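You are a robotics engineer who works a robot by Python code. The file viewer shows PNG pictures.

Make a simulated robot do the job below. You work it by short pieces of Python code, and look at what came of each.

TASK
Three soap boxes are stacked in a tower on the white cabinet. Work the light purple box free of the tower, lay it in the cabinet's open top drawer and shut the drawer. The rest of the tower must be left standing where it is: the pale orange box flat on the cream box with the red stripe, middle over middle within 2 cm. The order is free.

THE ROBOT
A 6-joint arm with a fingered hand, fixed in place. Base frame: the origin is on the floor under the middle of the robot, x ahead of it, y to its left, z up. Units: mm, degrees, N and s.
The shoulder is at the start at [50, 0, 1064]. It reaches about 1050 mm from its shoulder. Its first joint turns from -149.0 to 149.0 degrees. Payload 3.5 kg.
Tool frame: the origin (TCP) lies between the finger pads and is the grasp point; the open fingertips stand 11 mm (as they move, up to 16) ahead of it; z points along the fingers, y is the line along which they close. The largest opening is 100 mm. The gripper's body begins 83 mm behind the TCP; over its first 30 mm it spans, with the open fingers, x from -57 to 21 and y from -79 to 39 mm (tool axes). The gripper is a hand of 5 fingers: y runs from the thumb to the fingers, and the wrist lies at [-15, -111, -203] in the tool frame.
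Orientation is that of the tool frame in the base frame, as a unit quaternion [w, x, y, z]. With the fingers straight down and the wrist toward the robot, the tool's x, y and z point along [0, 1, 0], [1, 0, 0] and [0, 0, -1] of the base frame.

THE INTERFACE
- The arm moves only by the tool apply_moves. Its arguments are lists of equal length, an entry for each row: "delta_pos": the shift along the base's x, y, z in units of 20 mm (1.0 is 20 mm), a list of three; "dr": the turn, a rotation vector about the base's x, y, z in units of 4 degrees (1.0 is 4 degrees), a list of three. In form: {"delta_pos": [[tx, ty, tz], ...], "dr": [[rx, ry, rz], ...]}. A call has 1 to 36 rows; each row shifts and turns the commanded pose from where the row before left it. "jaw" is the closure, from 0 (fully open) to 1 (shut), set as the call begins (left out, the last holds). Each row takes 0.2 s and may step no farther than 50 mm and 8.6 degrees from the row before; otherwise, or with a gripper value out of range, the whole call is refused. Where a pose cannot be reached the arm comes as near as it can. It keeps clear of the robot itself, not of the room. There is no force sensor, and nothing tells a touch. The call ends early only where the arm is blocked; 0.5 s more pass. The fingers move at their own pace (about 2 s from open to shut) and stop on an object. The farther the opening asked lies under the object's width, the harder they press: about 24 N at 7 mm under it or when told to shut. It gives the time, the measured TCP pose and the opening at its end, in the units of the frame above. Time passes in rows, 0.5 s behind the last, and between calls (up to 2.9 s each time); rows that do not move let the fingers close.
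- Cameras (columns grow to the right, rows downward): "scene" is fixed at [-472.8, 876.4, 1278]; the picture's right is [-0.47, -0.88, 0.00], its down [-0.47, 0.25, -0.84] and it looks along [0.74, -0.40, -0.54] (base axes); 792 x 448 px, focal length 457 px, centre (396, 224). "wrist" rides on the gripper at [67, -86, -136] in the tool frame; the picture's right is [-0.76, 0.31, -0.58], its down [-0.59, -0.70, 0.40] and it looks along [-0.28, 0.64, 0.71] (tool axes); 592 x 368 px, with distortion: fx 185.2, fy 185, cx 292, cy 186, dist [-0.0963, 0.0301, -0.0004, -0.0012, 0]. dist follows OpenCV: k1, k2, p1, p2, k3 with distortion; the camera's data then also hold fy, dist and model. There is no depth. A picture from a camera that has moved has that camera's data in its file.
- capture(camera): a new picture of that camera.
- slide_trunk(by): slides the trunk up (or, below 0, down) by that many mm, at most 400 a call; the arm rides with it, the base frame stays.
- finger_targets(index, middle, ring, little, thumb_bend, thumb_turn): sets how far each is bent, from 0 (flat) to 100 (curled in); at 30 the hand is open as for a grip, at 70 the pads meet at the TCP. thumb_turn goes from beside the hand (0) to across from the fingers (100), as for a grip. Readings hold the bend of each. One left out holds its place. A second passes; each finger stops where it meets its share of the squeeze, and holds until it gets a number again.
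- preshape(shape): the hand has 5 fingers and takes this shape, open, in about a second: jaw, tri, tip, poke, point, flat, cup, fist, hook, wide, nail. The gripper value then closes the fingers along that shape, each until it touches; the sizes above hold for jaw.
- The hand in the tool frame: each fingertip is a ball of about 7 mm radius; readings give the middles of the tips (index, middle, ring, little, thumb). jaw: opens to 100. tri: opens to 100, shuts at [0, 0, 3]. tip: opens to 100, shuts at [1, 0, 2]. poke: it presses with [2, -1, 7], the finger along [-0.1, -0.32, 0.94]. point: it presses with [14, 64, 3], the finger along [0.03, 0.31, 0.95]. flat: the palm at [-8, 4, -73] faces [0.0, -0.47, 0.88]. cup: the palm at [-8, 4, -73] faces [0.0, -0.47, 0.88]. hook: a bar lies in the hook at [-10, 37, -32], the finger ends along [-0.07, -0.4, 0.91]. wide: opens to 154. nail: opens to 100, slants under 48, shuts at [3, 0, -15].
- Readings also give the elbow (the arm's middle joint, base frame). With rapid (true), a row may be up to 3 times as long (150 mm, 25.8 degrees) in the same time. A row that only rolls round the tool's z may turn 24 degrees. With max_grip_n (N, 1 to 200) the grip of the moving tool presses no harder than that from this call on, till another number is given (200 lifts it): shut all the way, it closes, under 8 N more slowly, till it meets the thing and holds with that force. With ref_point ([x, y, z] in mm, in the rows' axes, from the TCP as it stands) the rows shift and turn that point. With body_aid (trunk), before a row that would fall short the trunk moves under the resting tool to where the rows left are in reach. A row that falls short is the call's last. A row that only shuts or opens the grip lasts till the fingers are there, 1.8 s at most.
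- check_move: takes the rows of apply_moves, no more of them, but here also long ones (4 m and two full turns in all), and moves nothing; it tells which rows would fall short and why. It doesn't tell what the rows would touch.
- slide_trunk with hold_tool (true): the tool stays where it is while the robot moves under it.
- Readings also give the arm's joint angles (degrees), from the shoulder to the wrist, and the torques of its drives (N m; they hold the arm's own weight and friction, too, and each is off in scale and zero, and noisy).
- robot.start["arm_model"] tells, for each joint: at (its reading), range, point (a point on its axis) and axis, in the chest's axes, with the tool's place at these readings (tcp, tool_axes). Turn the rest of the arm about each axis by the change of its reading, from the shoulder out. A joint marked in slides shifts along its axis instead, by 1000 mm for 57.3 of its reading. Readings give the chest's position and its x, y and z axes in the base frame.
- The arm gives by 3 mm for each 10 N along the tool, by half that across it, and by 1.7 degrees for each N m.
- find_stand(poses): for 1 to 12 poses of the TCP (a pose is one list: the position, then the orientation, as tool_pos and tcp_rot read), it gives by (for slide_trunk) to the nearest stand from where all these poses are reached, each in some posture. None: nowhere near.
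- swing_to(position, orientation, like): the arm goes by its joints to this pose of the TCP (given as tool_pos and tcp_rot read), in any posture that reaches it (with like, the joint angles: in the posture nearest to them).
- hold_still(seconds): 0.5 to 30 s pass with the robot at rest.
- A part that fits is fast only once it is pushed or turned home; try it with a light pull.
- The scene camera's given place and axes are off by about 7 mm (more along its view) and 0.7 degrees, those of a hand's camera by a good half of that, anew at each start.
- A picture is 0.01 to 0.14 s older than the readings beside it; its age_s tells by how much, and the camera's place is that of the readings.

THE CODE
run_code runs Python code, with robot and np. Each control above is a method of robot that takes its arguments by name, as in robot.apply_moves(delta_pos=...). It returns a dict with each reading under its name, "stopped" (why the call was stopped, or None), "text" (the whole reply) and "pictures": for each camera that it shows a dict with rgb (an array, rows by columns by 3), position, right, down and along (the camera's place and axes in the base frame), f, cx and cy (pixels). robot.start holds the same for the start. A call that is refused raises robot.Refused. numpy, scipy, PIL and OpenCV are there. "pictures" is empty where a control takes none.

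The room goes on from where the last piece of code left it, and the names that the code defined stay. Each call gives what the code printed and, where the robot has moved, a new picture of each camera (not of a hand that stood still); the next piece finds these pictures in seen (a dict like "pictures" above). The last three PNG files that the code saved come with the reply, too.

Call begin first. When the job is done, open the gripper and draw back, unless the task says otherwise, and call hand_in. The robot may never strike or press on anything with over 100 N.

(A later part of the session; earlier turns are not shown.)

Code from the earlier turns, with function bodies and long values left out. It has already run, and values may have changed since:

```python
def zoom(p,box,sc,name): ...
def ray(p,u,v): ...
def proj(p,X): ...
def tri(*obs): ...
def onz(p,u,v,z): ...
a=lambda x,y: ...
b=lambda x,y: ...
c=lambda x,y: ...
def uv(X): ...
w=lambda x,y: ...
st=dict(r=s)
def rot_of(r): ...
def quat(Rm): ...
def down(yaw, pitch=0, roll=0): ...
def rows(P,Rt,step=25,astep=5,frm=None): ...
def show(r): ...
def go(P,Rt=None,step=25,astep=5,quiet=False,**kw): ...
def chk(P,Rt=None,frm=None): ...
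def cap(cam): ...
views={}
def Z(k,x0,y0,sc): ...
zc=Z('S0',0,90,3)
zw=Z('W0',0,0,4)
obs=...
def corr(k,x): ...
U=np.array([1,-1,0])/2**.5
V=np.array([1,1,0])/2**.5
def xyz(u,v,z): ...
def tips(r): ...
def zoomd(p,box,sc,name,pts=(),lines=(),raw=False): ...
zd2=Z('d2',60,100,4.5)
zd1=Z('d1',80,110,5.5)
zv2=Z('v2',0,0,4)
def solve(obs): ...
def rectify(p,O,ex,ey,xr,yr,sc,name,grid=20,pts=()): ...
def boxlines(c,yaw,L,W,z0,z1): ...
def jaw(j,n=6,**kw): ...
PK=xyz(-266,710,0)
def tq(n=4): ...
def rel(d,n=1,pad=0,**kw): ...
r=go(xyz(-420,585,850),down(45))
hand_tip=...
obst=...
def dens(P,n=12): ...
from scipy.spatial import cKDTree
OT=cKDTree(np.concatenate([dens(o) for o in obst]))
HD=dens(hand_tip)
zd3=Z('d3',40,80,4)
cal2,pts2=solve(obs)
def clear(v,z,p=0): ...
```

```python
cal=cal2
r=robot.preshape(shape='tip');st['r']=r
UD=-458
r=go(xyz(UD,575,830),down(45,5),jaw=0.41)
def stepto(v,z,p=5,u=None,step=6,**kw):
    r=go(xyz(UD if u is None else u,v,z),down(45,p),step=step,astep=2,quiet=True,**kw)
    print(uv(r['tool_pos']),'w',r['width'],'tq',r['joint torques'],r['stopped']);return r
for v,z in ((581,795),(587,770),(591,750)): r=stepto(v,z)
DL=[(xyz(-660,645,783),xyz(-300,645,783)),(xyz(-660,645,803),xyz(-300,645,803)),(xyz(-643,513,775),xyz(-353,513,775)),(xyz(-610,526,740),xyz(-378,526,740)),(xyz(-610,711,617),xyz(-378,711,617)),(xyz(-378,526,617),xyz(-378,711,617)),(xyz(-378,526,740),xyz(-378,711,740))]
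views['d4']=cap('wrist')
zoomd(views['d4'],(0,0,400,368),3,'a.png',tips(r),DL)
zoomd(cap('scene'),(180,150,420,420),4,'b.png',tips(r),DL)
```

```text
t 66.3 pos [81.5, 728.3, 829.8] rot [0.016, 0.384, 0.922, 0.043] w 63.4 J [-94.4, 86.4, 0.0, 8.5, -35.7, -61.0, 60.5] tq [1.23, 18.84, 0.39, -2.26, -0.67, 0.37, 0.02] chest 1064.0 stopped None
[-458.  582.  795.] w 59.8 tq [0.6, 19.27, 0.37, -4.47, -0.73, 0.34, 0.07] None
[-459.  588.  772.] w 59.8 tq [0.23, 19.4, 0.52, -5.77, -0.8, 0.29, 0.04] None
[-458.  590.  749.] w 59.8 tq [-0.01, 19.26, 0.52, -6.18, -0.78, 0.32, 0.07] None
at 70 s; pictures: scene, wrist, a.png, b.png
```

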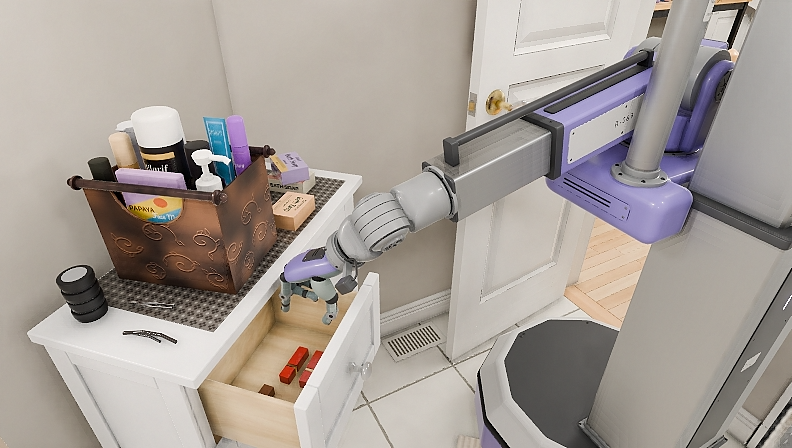

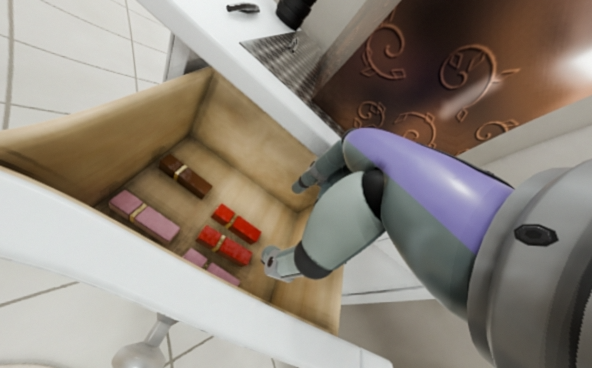

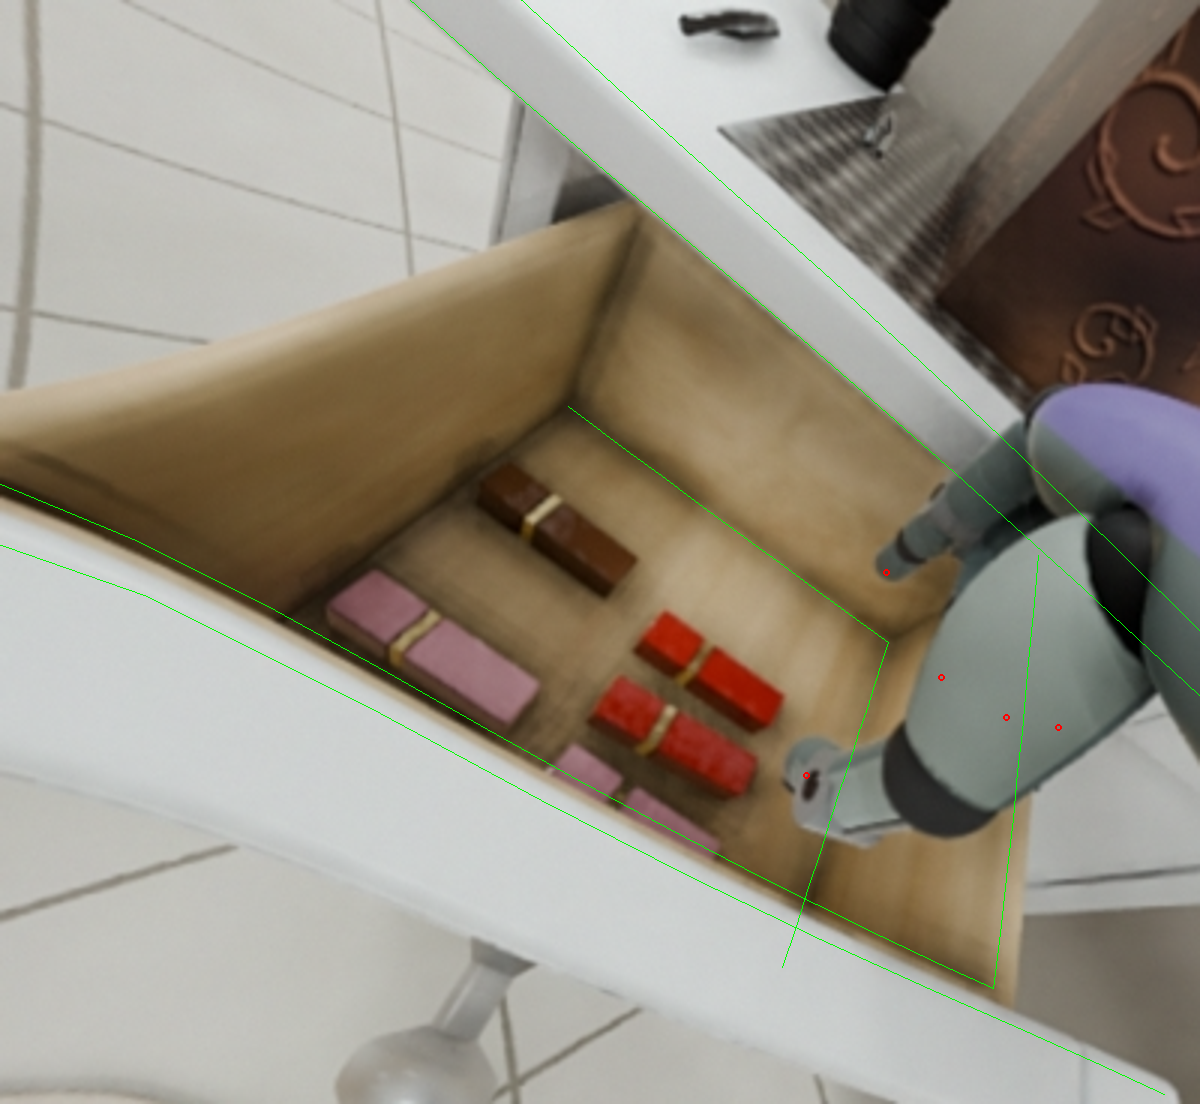

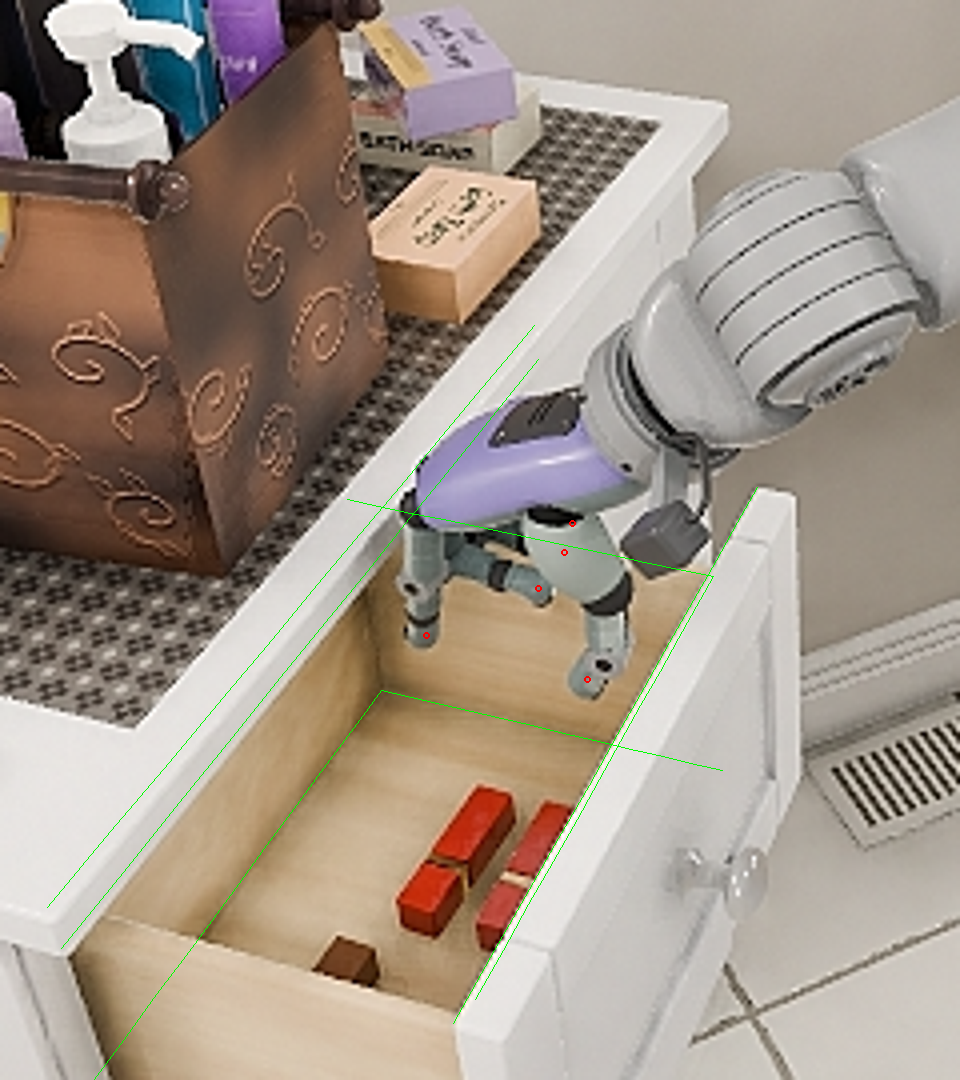

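```python
chk(xyz(UD,660,645),down(45,5))
for v,z in ((594,735),(596,720),(598,705),(601,692),(610,680),(624,670)):
    r=stepto(v,z,step=5)
    if abs(r['joint torques'][5]-0.3)>0.35 or abs(r['joint torques'][4]+0.8)>0.4: print('touch?');break
views['d5']=cap('wrist')
zoomd(views['d5'],(0,0,400,368),3,'a.png',tips(r),DL)
zoomd(cap('scene'),(180,150,420,420),4,'b.png',tips(r),DL)
```

```text
every row is in reach
fingertips at the last pose, as now bent (base frame): [[170.0, 815.0, 645.0], [140.0, 773.0, 677.0], [147.0, 759.0, 686.0], [153.0, 752.0, 694.0], [118.0, 763.0, 640.0]]
[-456.  594.  735.] w 59.8 tq [1.34, 20.3, 0.46, -6.85, -0.65, 0.16, -0.03] None
[-459.  597.  720.] w 59.8 tq [0.57, 20.08, 0.34, -8.55, -0.73, 0.29, 0.01] None
[-458.  598.  705.] w 59.8 tq [-0.13, 19.46, 0.47, -8.83, -0.73, 0.22, 0.08] None
[-458.  600.  693.] w 59.8 tq [0.83, 19.81, 0.24, -9.23, -0.74, 0.29, 0.08] None
[-457.  612.  680.] w 59.8 tq [0.52, 19.7, 0.44, -9.93, -0.75, 0.28, 0.09] None
[-458.  623.  670.] w 59.8 tq [0.83, 20.13, 0.51, -10.74, -0.76, 0.29, 0.12] None
at 77 s; pictures: scene, wrist, a.png, b.png
```

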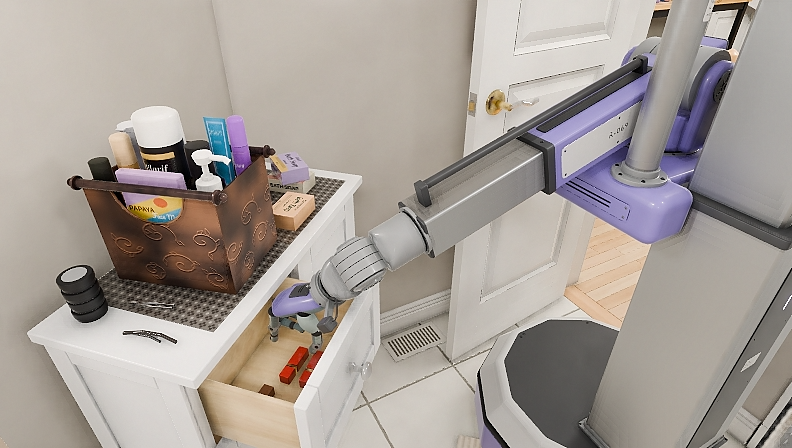

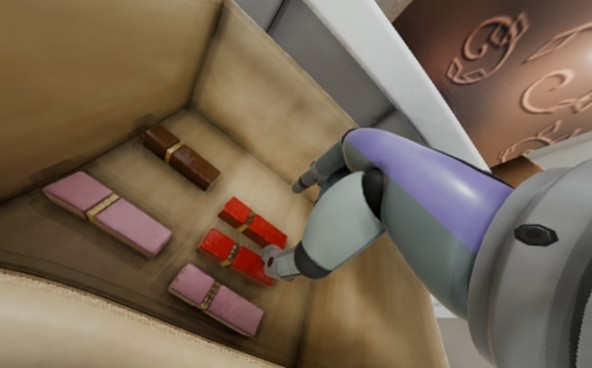

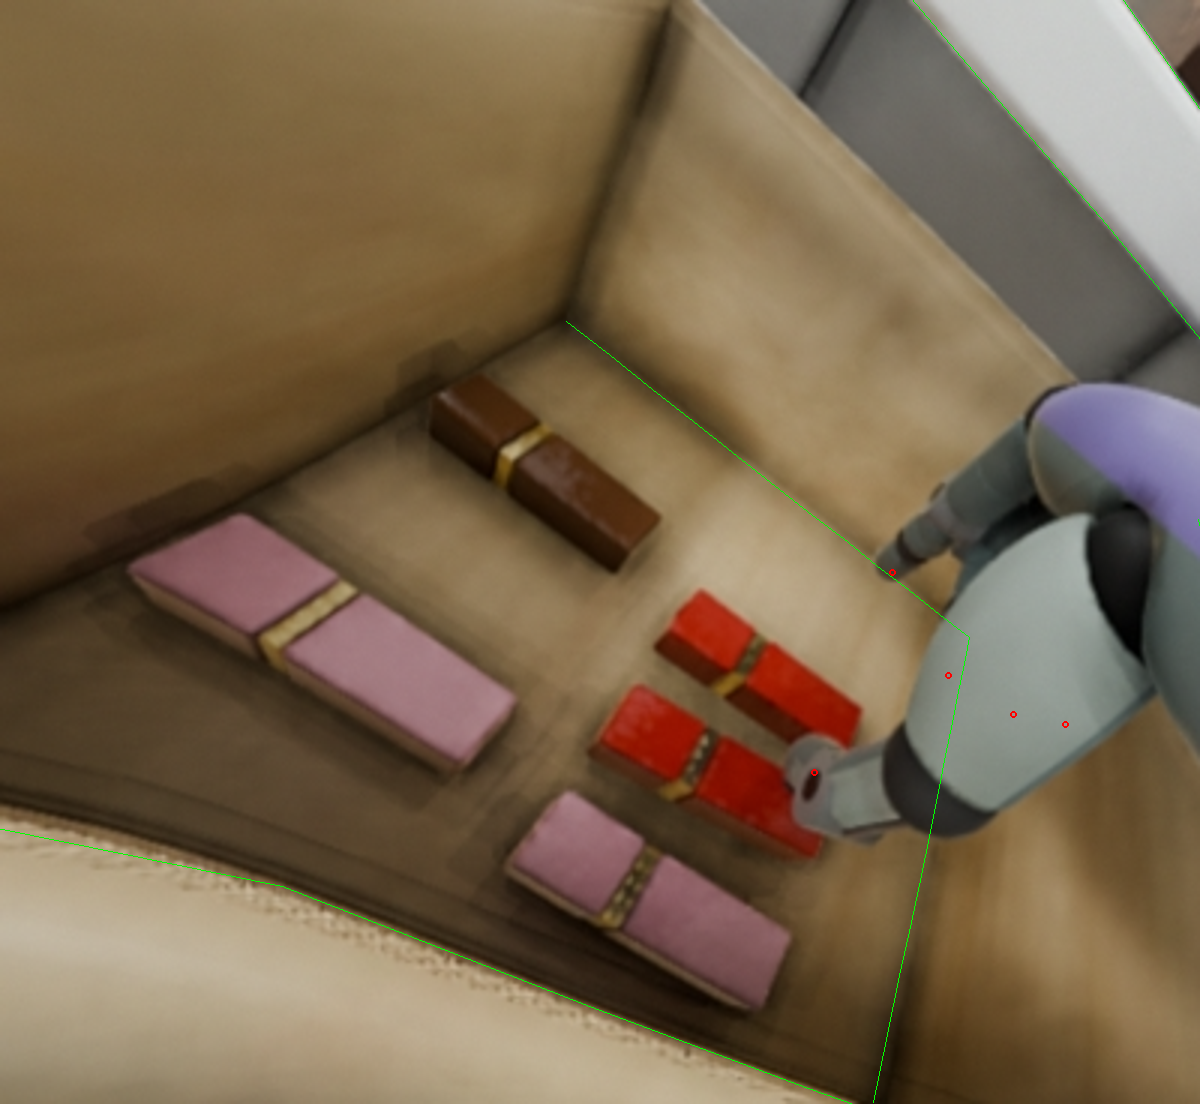

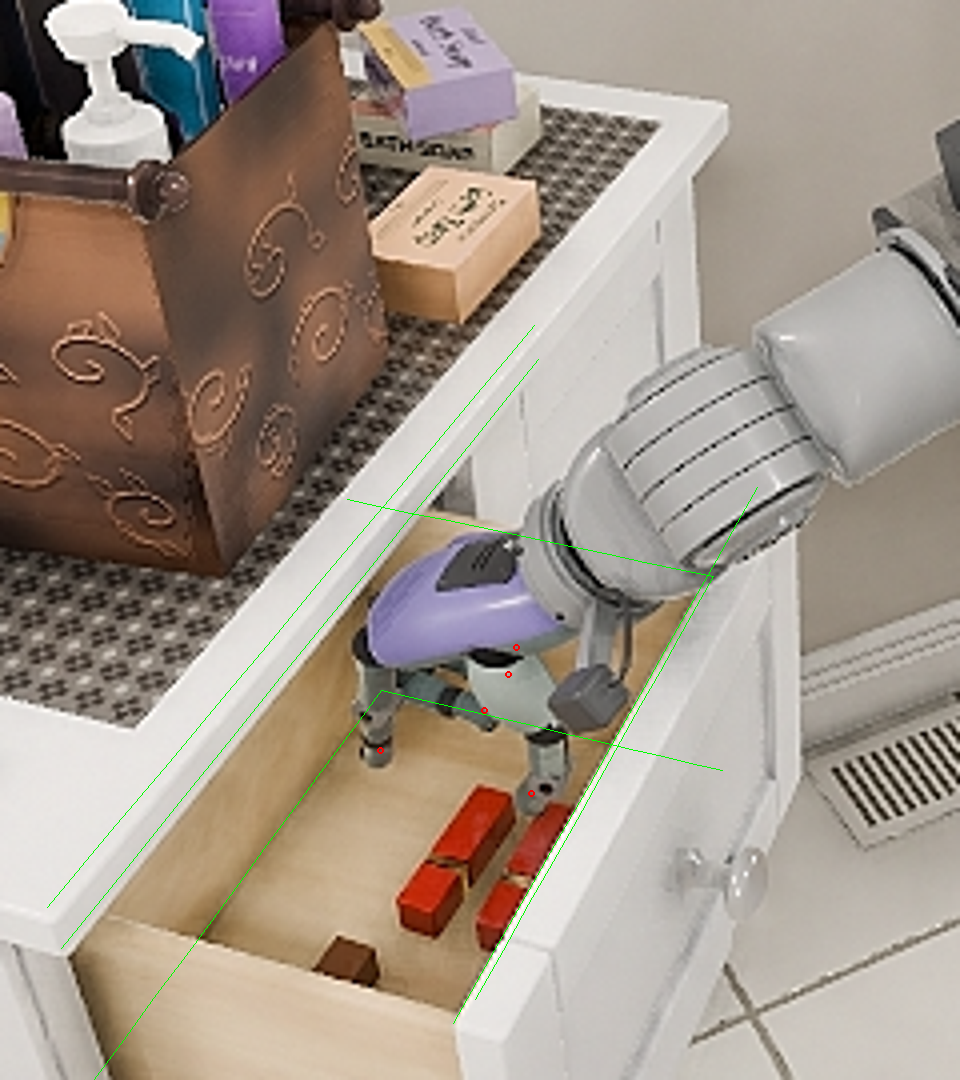

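```python
zd4=Z('d4',0,0,3);zd5=Z('d5',0,0,3)
def T(*o):
    X,e=tri(*[(corr(k,cal),u,v) for k,u,v in o]);return (np.array([X@U,X@V,X[2]]).round(1),e)
print('r1BL',T(zd4(665,610),zd5(700,589),zd3(611,489),zv2(443,532)))
print('r1BR',T(zd4(784,697),zd5(863,710),zd3(739,582)))
print('r1FL bot',T(zd4(635,652),zd5(654,648),zc(868,884)))
print('brBR',T(zd4(638,559),zd5(661,518),zd3(584,436)))
print('dBL',T(zd4(572,400),zd5(568,318),zd3(527,255),zw(238,642)))
for v,z in ((638,666),(648,663),(655,661),(661,660)):
    r=stepto(v,z,step=4)
    if abs(r['joint torques'][5]-0.3)>0.3 or abs(r['joint torques'][4]+0.8)>0.35: print('touch?');break
views['d6']=cap('wrist')
zoomd(views['d6'],(100,60,440,340),3.5,'a.png',tips(r),DL)
zoomd(cap('scene'),(210,230,390,410),6,'b.png',tips(r),DL)
```

```text
r1BL (array([-505.2,  631.7,  634. ]), [0.3, 0.4, 0.5, 0.5])
r1BR (array([-435.9,  625.2,  639.7]), [0.2, 0.2, 0.0])
r1FL bot (array([-504.8,  614.4,  614.7]), [1.2, 0.9, 1.9])
brBR (array([-528.8,  643.3,  638.4]), [0.4, 0.2, 0.3])
dBL (array([-607.8,  706.3,  625.4]), [2.1, 1.4, 2.1, 3.0])
[-458.  637.  665.] w 59.8 tq [0.25, 20.39, 0.38, -10.7, -0.72, 0.25, 0.05] None
[-459.  648.  665.] w 59.8 tq [0.92, 21.34, 0.37, -10.27, -0.61, 0.29, -0.01] None
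[-456.  655.  661.] w 59.8 tq [1.08, 20.5, 0.26, -9.96, -0.71, 0.32, 0.04] None
[-459.  661.  660.] w 59.8 tq [0.56, 21.52, 0.46, -10.56, -0.56, 0.32, -0.01] None
at 81 s; pictures: scene, wrist, a.png, b.png
```

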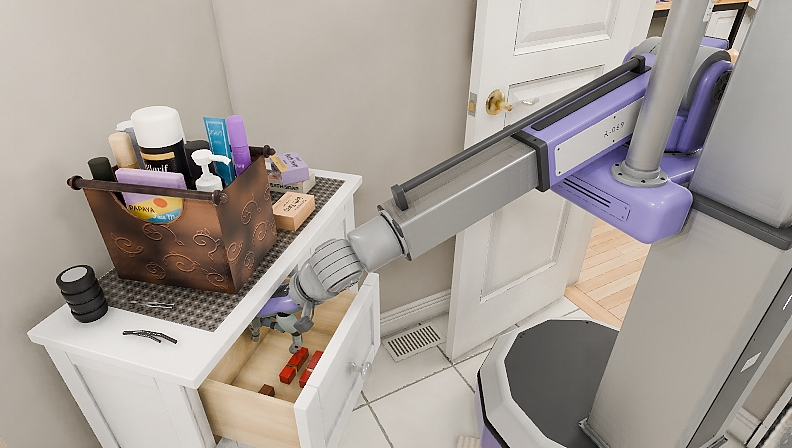

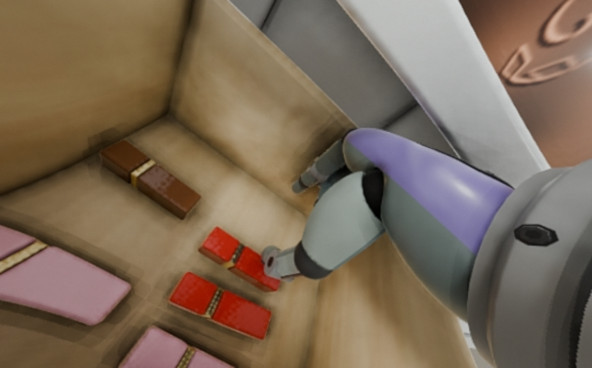

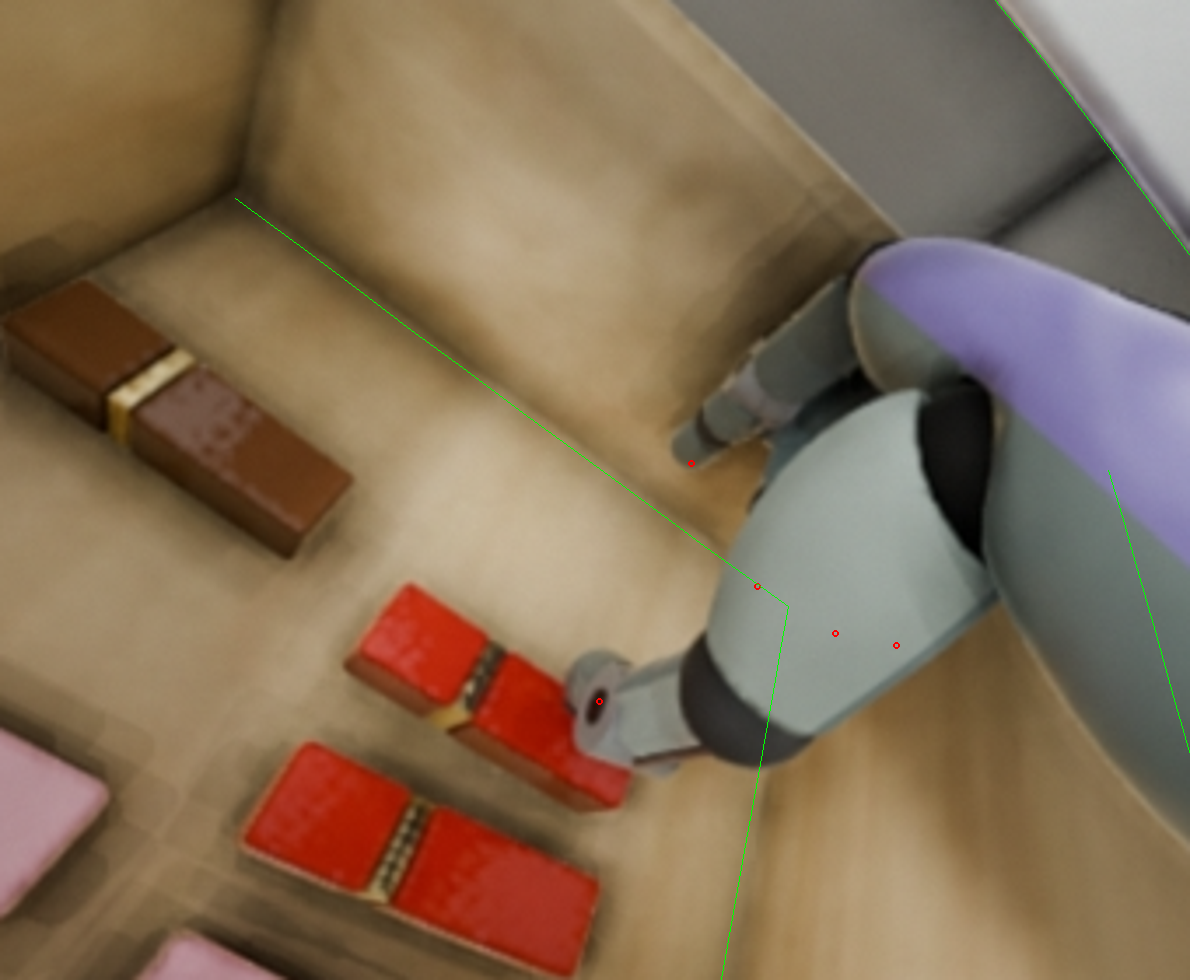

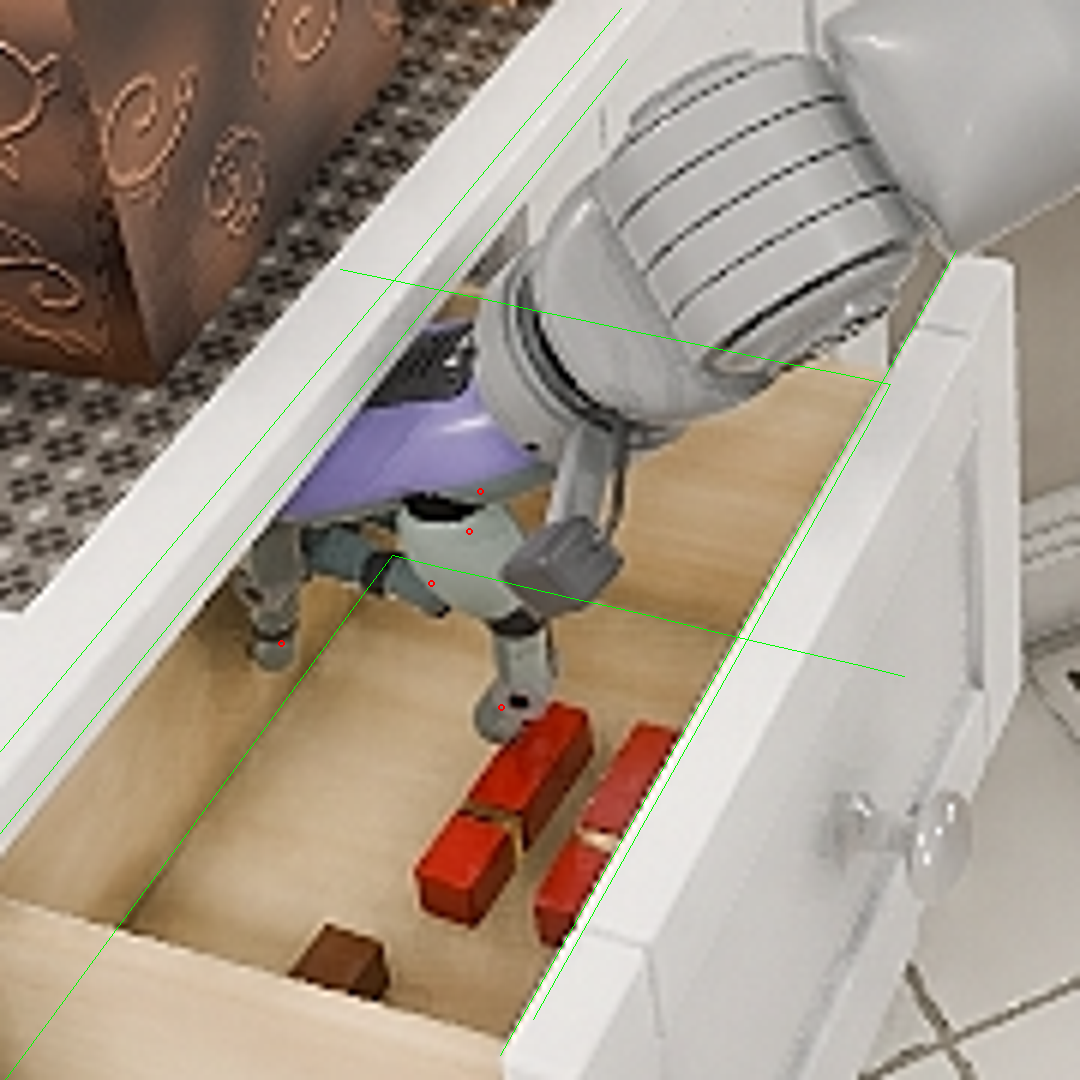

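```python
r=stepto(661,656,step=4)
base=np.array(r['joint torques'])
for i in range(5):
    r=robot.apply_moves(delta_pos=[(V*2/20).tolist(),[0,0,0]],dr=[[0,0,0]]*2);st['r']=r
    print(uv(r['tool_pos']),r['width'],r['joint torques'],r['fingertips'][0])
    t=np.array(r['joint torques'])
    if abs(t[5]-base[5])>0.25 or abs(t[4]-base[4])>0.3: print('touch');break
zoomd(cap('wrist'),(200,100,400,300),4.5,'a.png',tips(r),DL)
```

```text
[-457.  661.  655.] w 59.8 tq [0.63, 21.51, 0.34, -10.84, -0.62, 0.17, 0.03] None
[-459.  662.  654.] 59.8 [0.63, 21.43, 0.43, -10.71, -0.62, 0.26, 0.05] [-0.5, 35.7, 4.3]
[-458.  665.  656.] 59.8 [0.78, 20.64, 0.5, -10.08, -0.71, 0.32, 0.07] [-0.5, 35.7, 4.3]
[-459.  666.  654.] 59.8 [1.16, 21.56, 0.2, -10.04, -0.6, 0.3, 0.02] [-0.5, 35.7, 4.3]
[-457.  669.  655.] 59.8 [1.51, 21.94, 0.29, -9.99, -0.59, 0.32, 0.01] [-0.5, 35.7, 4.3]
[-459.  670.  656.] 59.8 [2.29, 21.78, 0.38, -8.52, -0.79, 0.32, 0.04] [0.2, 35.4, 4.6]
at 84 s; pictures: scene, wrist, a.png
```

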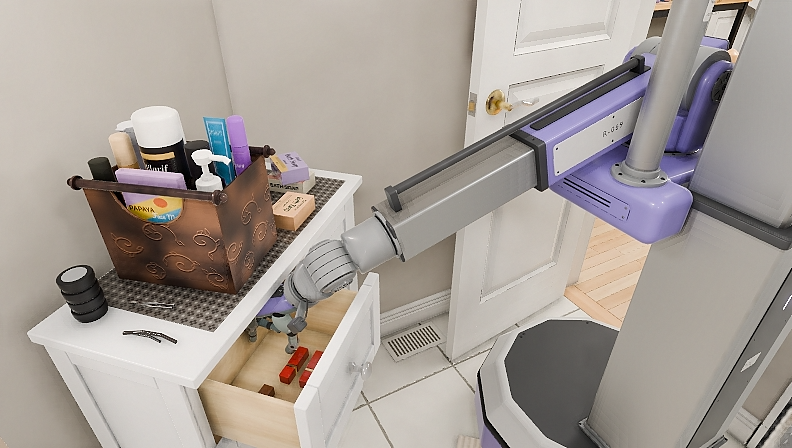

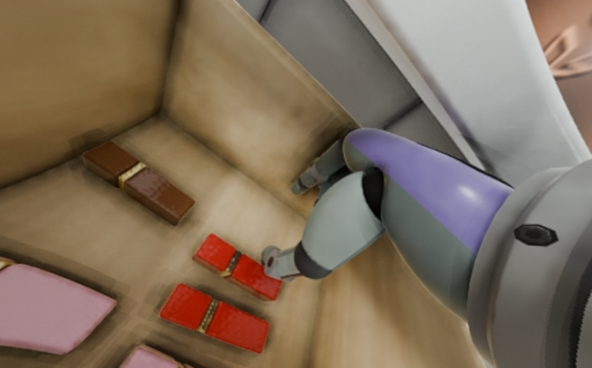

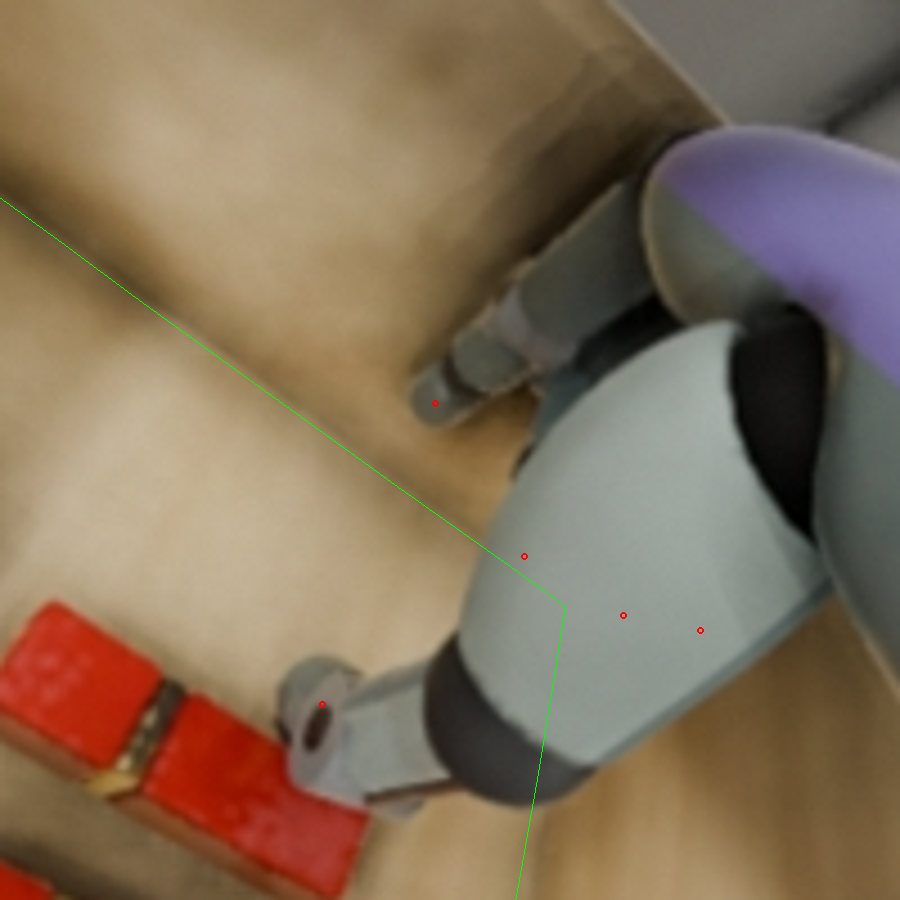

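```python
def path(wps,step=6,astep=2,**kw):
    frm=(np.array(st['r']['tool_pos']),rot_of(st['r']));DP=[];DR=[]
    for P,Rt in wps:
        dp,dr=rows(P,Rt,step,astep,frm);DP+=dp;DR+=dr;frm=(np.array(P,float),Rt)
    for i in range(0,len(DP),36):
        r=robot.apply_moves(delta_pos=DP[i:i+36],dr=DR[i:i+36],**kw);st['r']=r
        if r['stopped']: break
    show(r);return r
IN=[(575,830),(581,795),(587,770),(591,750),(594,735),(596,720),(598,705),(601,692),(610,680),(624,670),(638,666),(648,664),(655,662),(661,660)]
r=path([(xyz(UD,v,z),down(45,5)) for v,z in IN[::-1]],step=7)
r=go(xyz(-420,560,930),down(50),jaw=0.17)
r=go([360,600,950],down(75))
r=go([439.5,651,900],down(90),step=15)
PL=boxlines((439.5,651),0,90,58.5,837,868.5)
print(r['fingertips'])
zoomd(cap('wrist'),(170,140,350,320),5,'a.png',tips(r),PL)
zoomd(cap('scene'),(240,100,360,220),8,'b.png',tips(r),PL)
```

```text
t 93.0 pos [82.8, 730.8, 828.9] rot [0.018, 0.38, 0.924, 0.042] w 57.6 J [-94.3, 86.2, 0.0, 8.5, -35.6, -60.6, 59.9] tq [0.35, 19.84, 0.24, -1.86, -0.77, 0.24, 0.04] chest 1064.0 stopped None
t 94.4 pos [99.2, 692.1, 929.5] rot [-0.002, 0.343, 0.939, 0.001] w 82.8 J [-91.0, 96.7, 0.0, 6.8, -25.0, -68.7, 44.5] tq [0.99, 18.79, 0.48, 3.85, -0.53, 0.35, 0.02] chest 1064.0 stopped None
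t 97.3 pos [360.0, 599.3, 949.8] rot [0.001, 0.133, 0.991, -0.001] w 82.8 J [-58.7, 99.0, 0.0, 5.5, 10.6, -63.5, -17.8] tq [0.19, 17.59, 0.53, 5.4, 0.3, 0.55, 0.06] chest 1064.1 stopped None
t 99.5 pos [439.4, 651.2, 900.1] rot [0.003, 0.0, 1.0, 0.0] w 82.8 J [-53.2, 93.5, 0.0, 11.1, 23.4, -64.1, -41.6] tq [0.98, 20.43, 0.52, 3.02, 0.64, 0.44, -0.03] chest 1064.1 stopped None
[[0.5, 48.2, 1.7], [-8.9, -12.0, -32.1], [-24.3, -16.5, -41.0], [-33.7, -15.8, -48.9], [-0.1, -48.9, 3.0]]
at 99 s; pictures: scene, wrist, a.png, b.png
```

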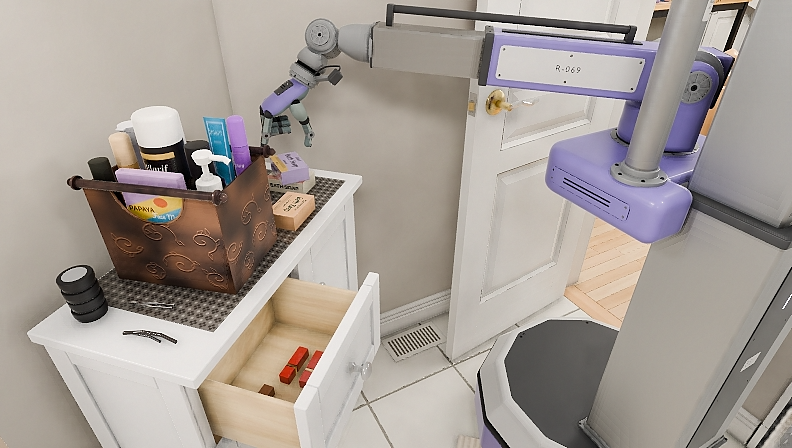

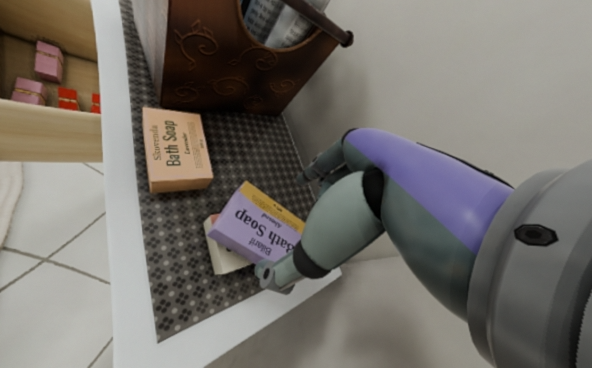

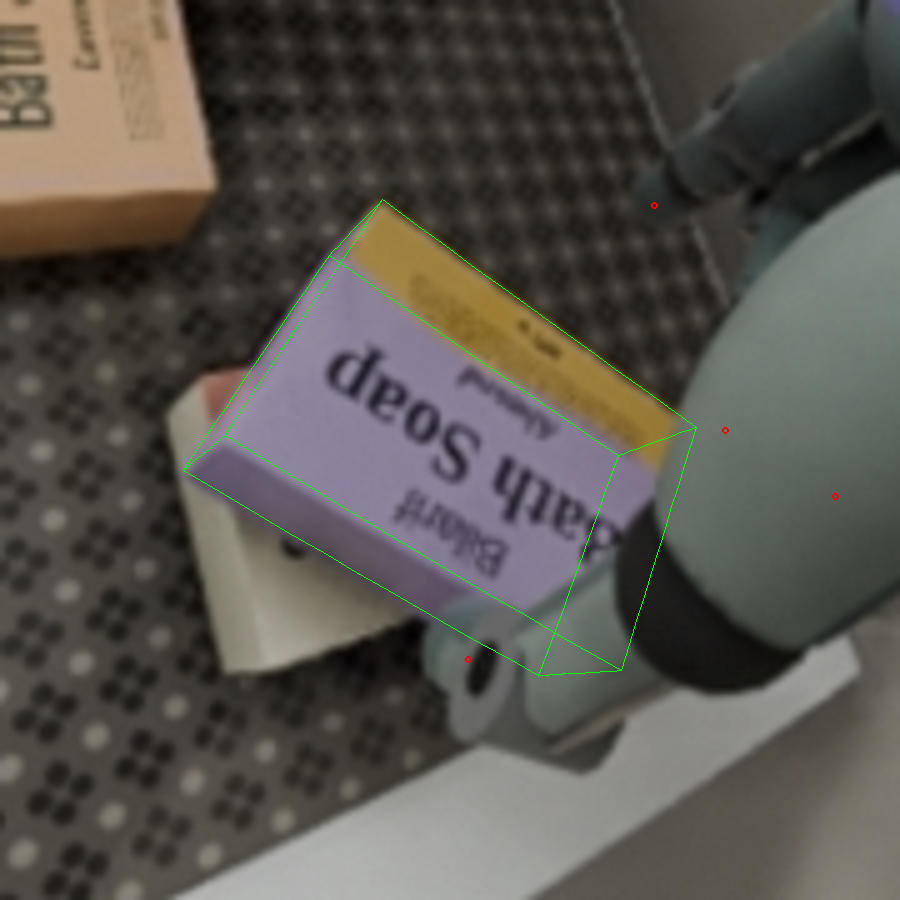

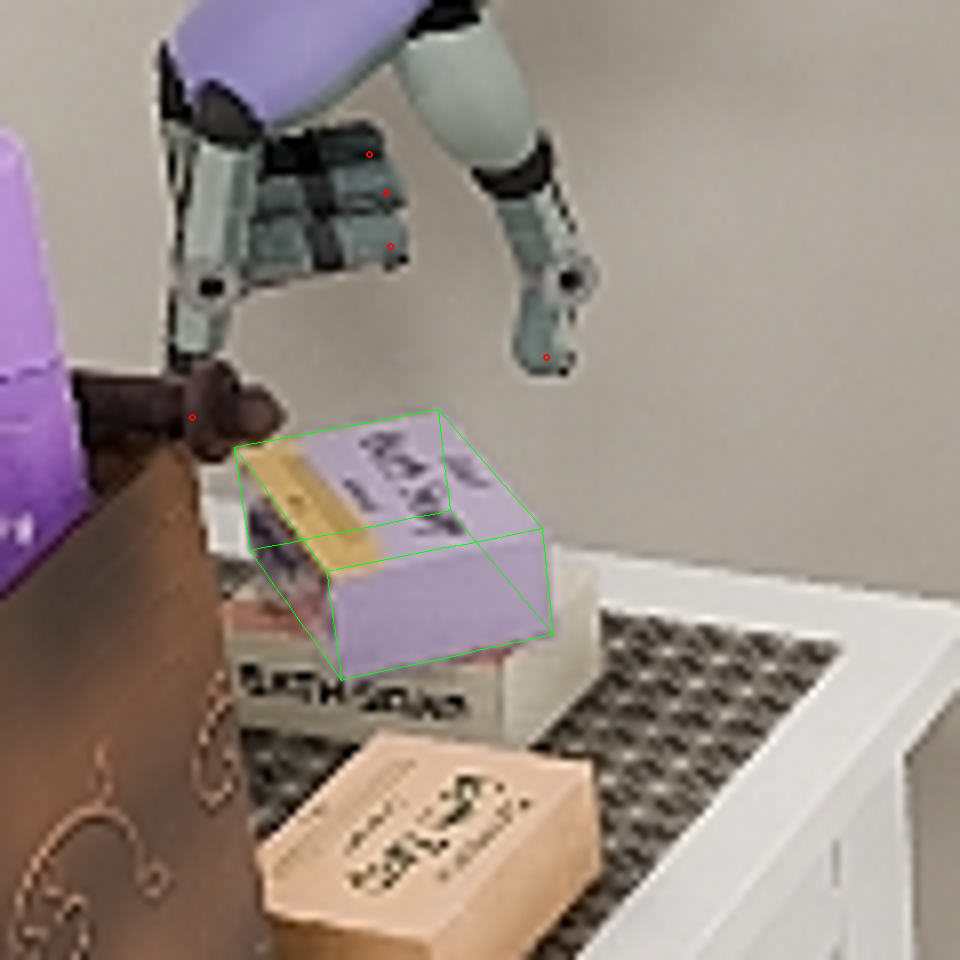

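```python
r=go([439.4,651,861],down(90),step=6)
r=jaw(0.35,3,max_grip_n=14)
r=jaw(0.62,6);g_pu=dict(r)
zoomd(cap('wrist'),(170,120,350,300),5,'a.png',tips(r),PL)
r=rel([0,0,25],6,2)
PL2=boxlines((439.5,651),0,90,58.5,862,893.5)
zoomd(cap('wrist'),(170,120,350,300),5,'b.png',tips(r),PL2)
zoomd(cap('scene'),(240,100,360,220),8,'c.png',tips(r),PL2)
```

```text
t 101.3 pos [439.8, 651.2, 860.1] rot [0.001, -0.001, 1.0, -0.001] w 82.8 J [-53.1, 90.1, 0.0, 11.1, 24.4, -61.2, -43.3] tq [0.19, 20.14, 0.34, 0.1, 0.49, 0.48, 0.02] chest 1064.1 stopped None
t 102.6 pos [439.8, 651.2, 860.0] rot [0.001, -0.001, 1.0, -0.001] w 60.0 J [-53.1, 90.1, 0.0, 11.1, 24.4, -61.2, -43.3] tq [0.44, 20.62, 0.45, 0.22, 0.51, 0.39, 0.05] chest 1064.1 stopped None
[[0.0, 39.6, 2.7], [-8.8, -12.2, -33.4], [-24.3, -16.5, -41.0], [-33.7, -15.8, -48.9], [-0.2, -41.3, 2.8]] [45.0, 91.0, 93.0, 96.0, 42.0, 100.0]
t 104.5 pos [439.8, 651.2, 860.3] rot [0.001, -0.001, 1.0, -0.001] w 50.6 J [-53.1, 90.1, 0.0, 11.1, 24.3, -61.3, -43.2] tq [0.48, 19.94, 0.16, 0.71, 0.57, 0.4, 0.08] chest 1064.1 stopped None
[[-0.4, 31.3, 4.0], [-9.0, -16.7, -47.5], [-23.2, -19.4, -53.2], [-31.4, -17.1, -62.4], [0.6, -37.9, 2.6]] [50.0, 100.0, 100.0, 100.0, 48.0, 100.0]
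t 106.2 pos [440.0, 652.0, 885.9] rot [0.001, -0.001, 1.0, -0.001] w 50.7 J [-53.0, 92.2, 0.0, 11.1, 24.0, -63.2, -42.4] tq [0.58, 21.66, 0.4, 1.93, 0.67, 0.45, 0.04] chest 1064.1 stopped None
at 106 s; pictures: scene, wrist, a.png, b.png, c.png
```

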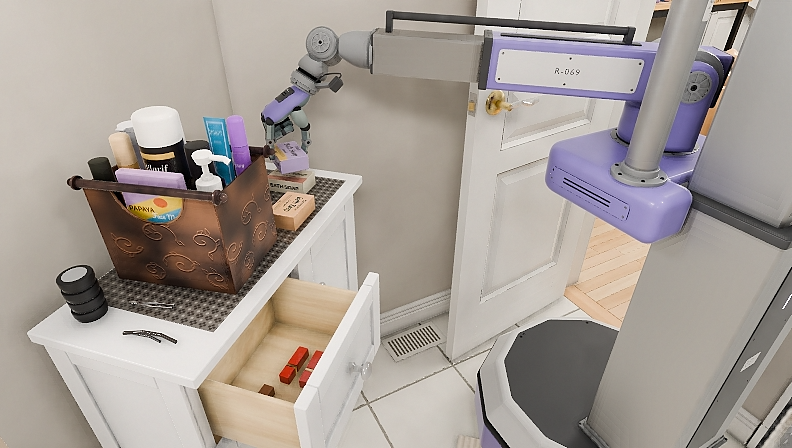

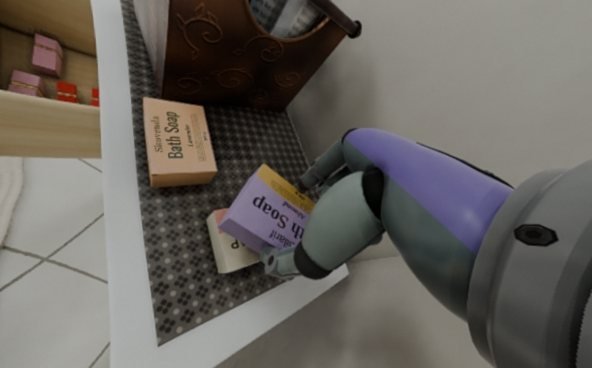

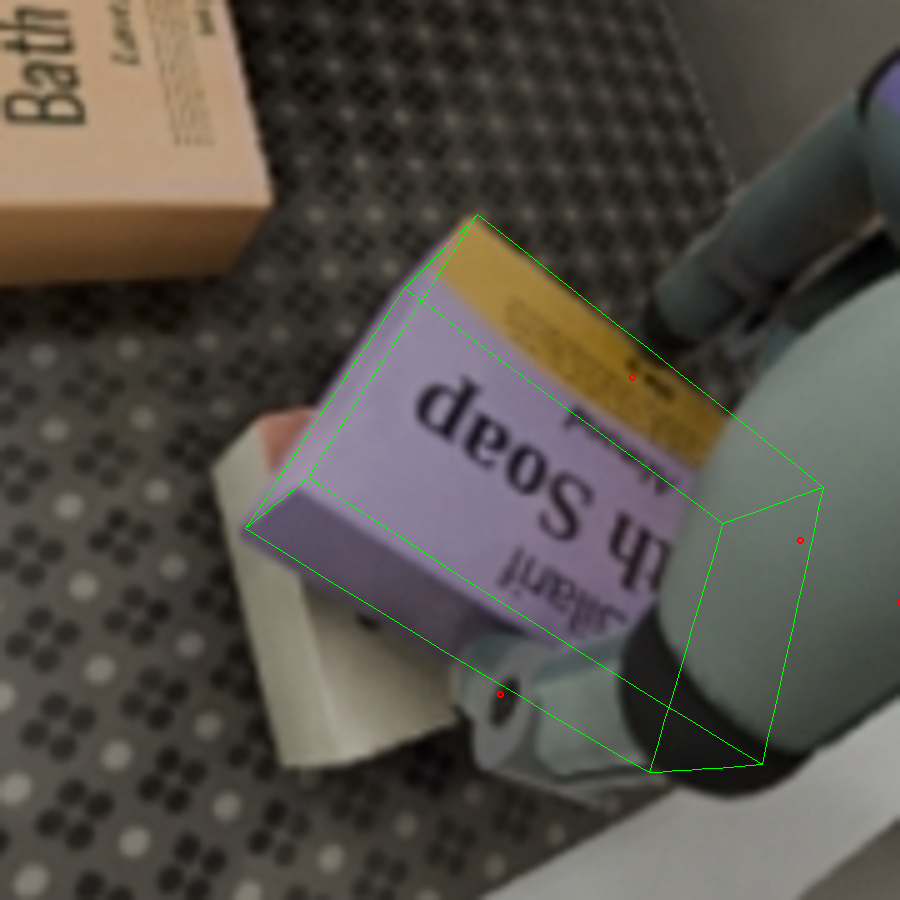

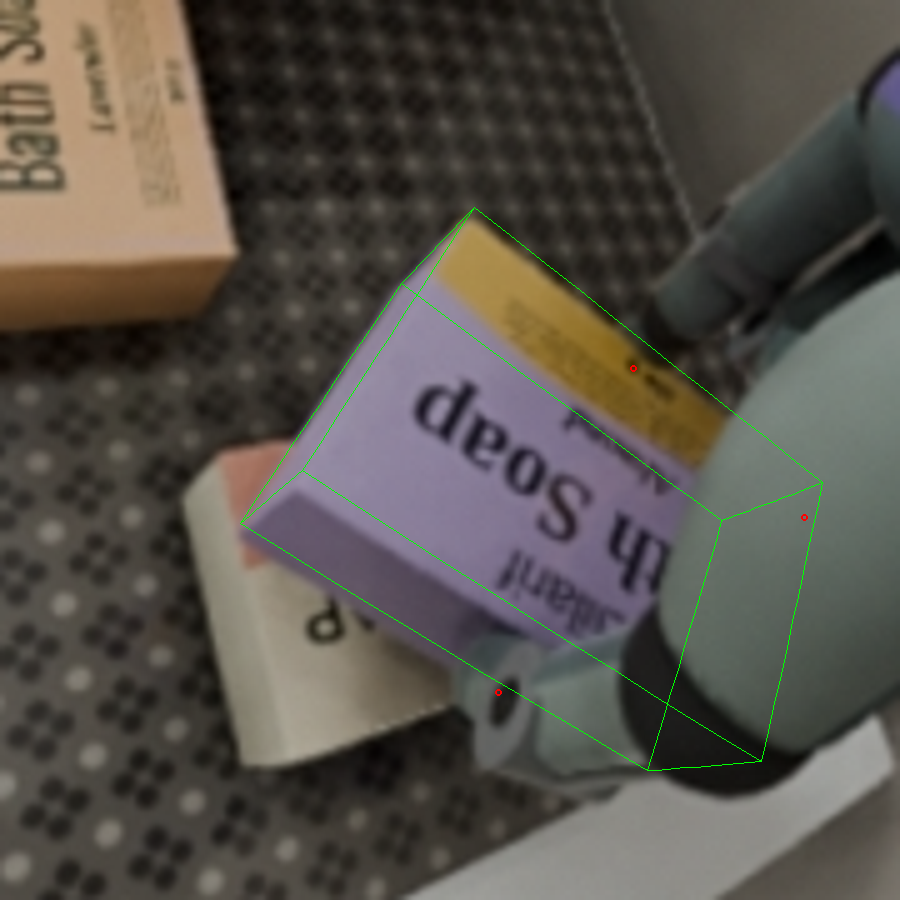

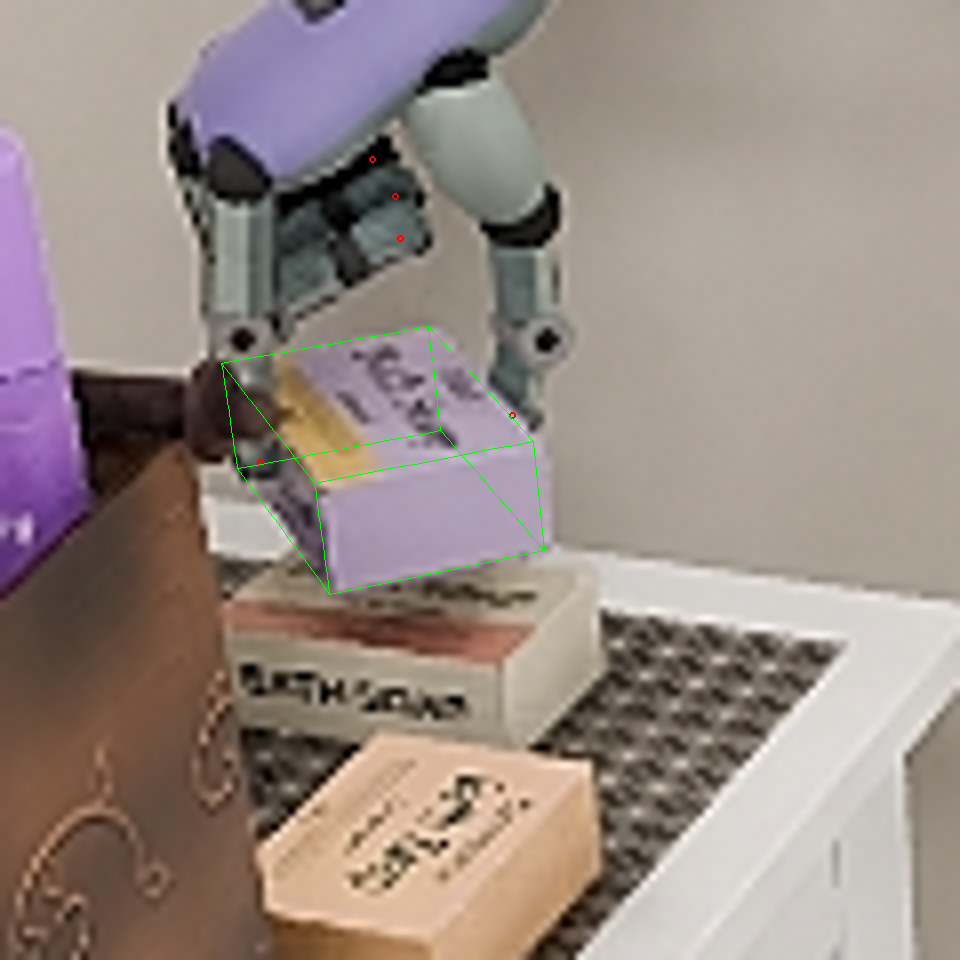

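```python
def held(r,c=(0,-3,7.7),dims=(90,58,31.5)):
    Rm=rot_of(r);P=np.array(r['tool_pos']);ls=[]
    cs=[np.array(c)+np.array([a,b,d])*np.array(dims)/2 for a in(-1,1) for b in(-1,1) for d in(-1,1)]
    for i in range(8):
        for j in range(i):
            if bin(i^j).count('1')==1: ls.append((P+Rm.apply(cs[i]),P+Rm.apply(cs[j])))
    return ls
r=path([([420,630,915],down(85)),(xyz(-260,600,915),down(60)),(xyz(-400,570,890),down(45,3)),(xyz(UD,575,840),down(45,5))],step=14,astep=2.5)
print(r['fingertips'])
zoomd(cap('wrist'),(100,80,400,340),4,'a.png',tips(r),held(r))
zoomd(cap('scene'),(220,150,420,350),5,'b.png',tips(r),held(r))
```

```text
t 113.4 pos [83.1, 731.1, 841.2] rot [0.016, 0.38, 0.924, 0.043] w 50.6 J [-94.3, 87.3, 0.0, 8.5, -35.1, -61.4, 59.2] tq [0.95, 20.48, 0.25, -1.71, -0.76, 0.47, 0.01] chest 1062.6 stopped None
[[-0.4, 31.3, 4.0], [-8.2, -15.7, -47.9], [-23.1, -19.8, -54.2], [-31.4, -17.1, -62.4], [0.2, -38.6, 4.0]]
at 113 s; pictures: scene, wrist, a.png, b.png
```

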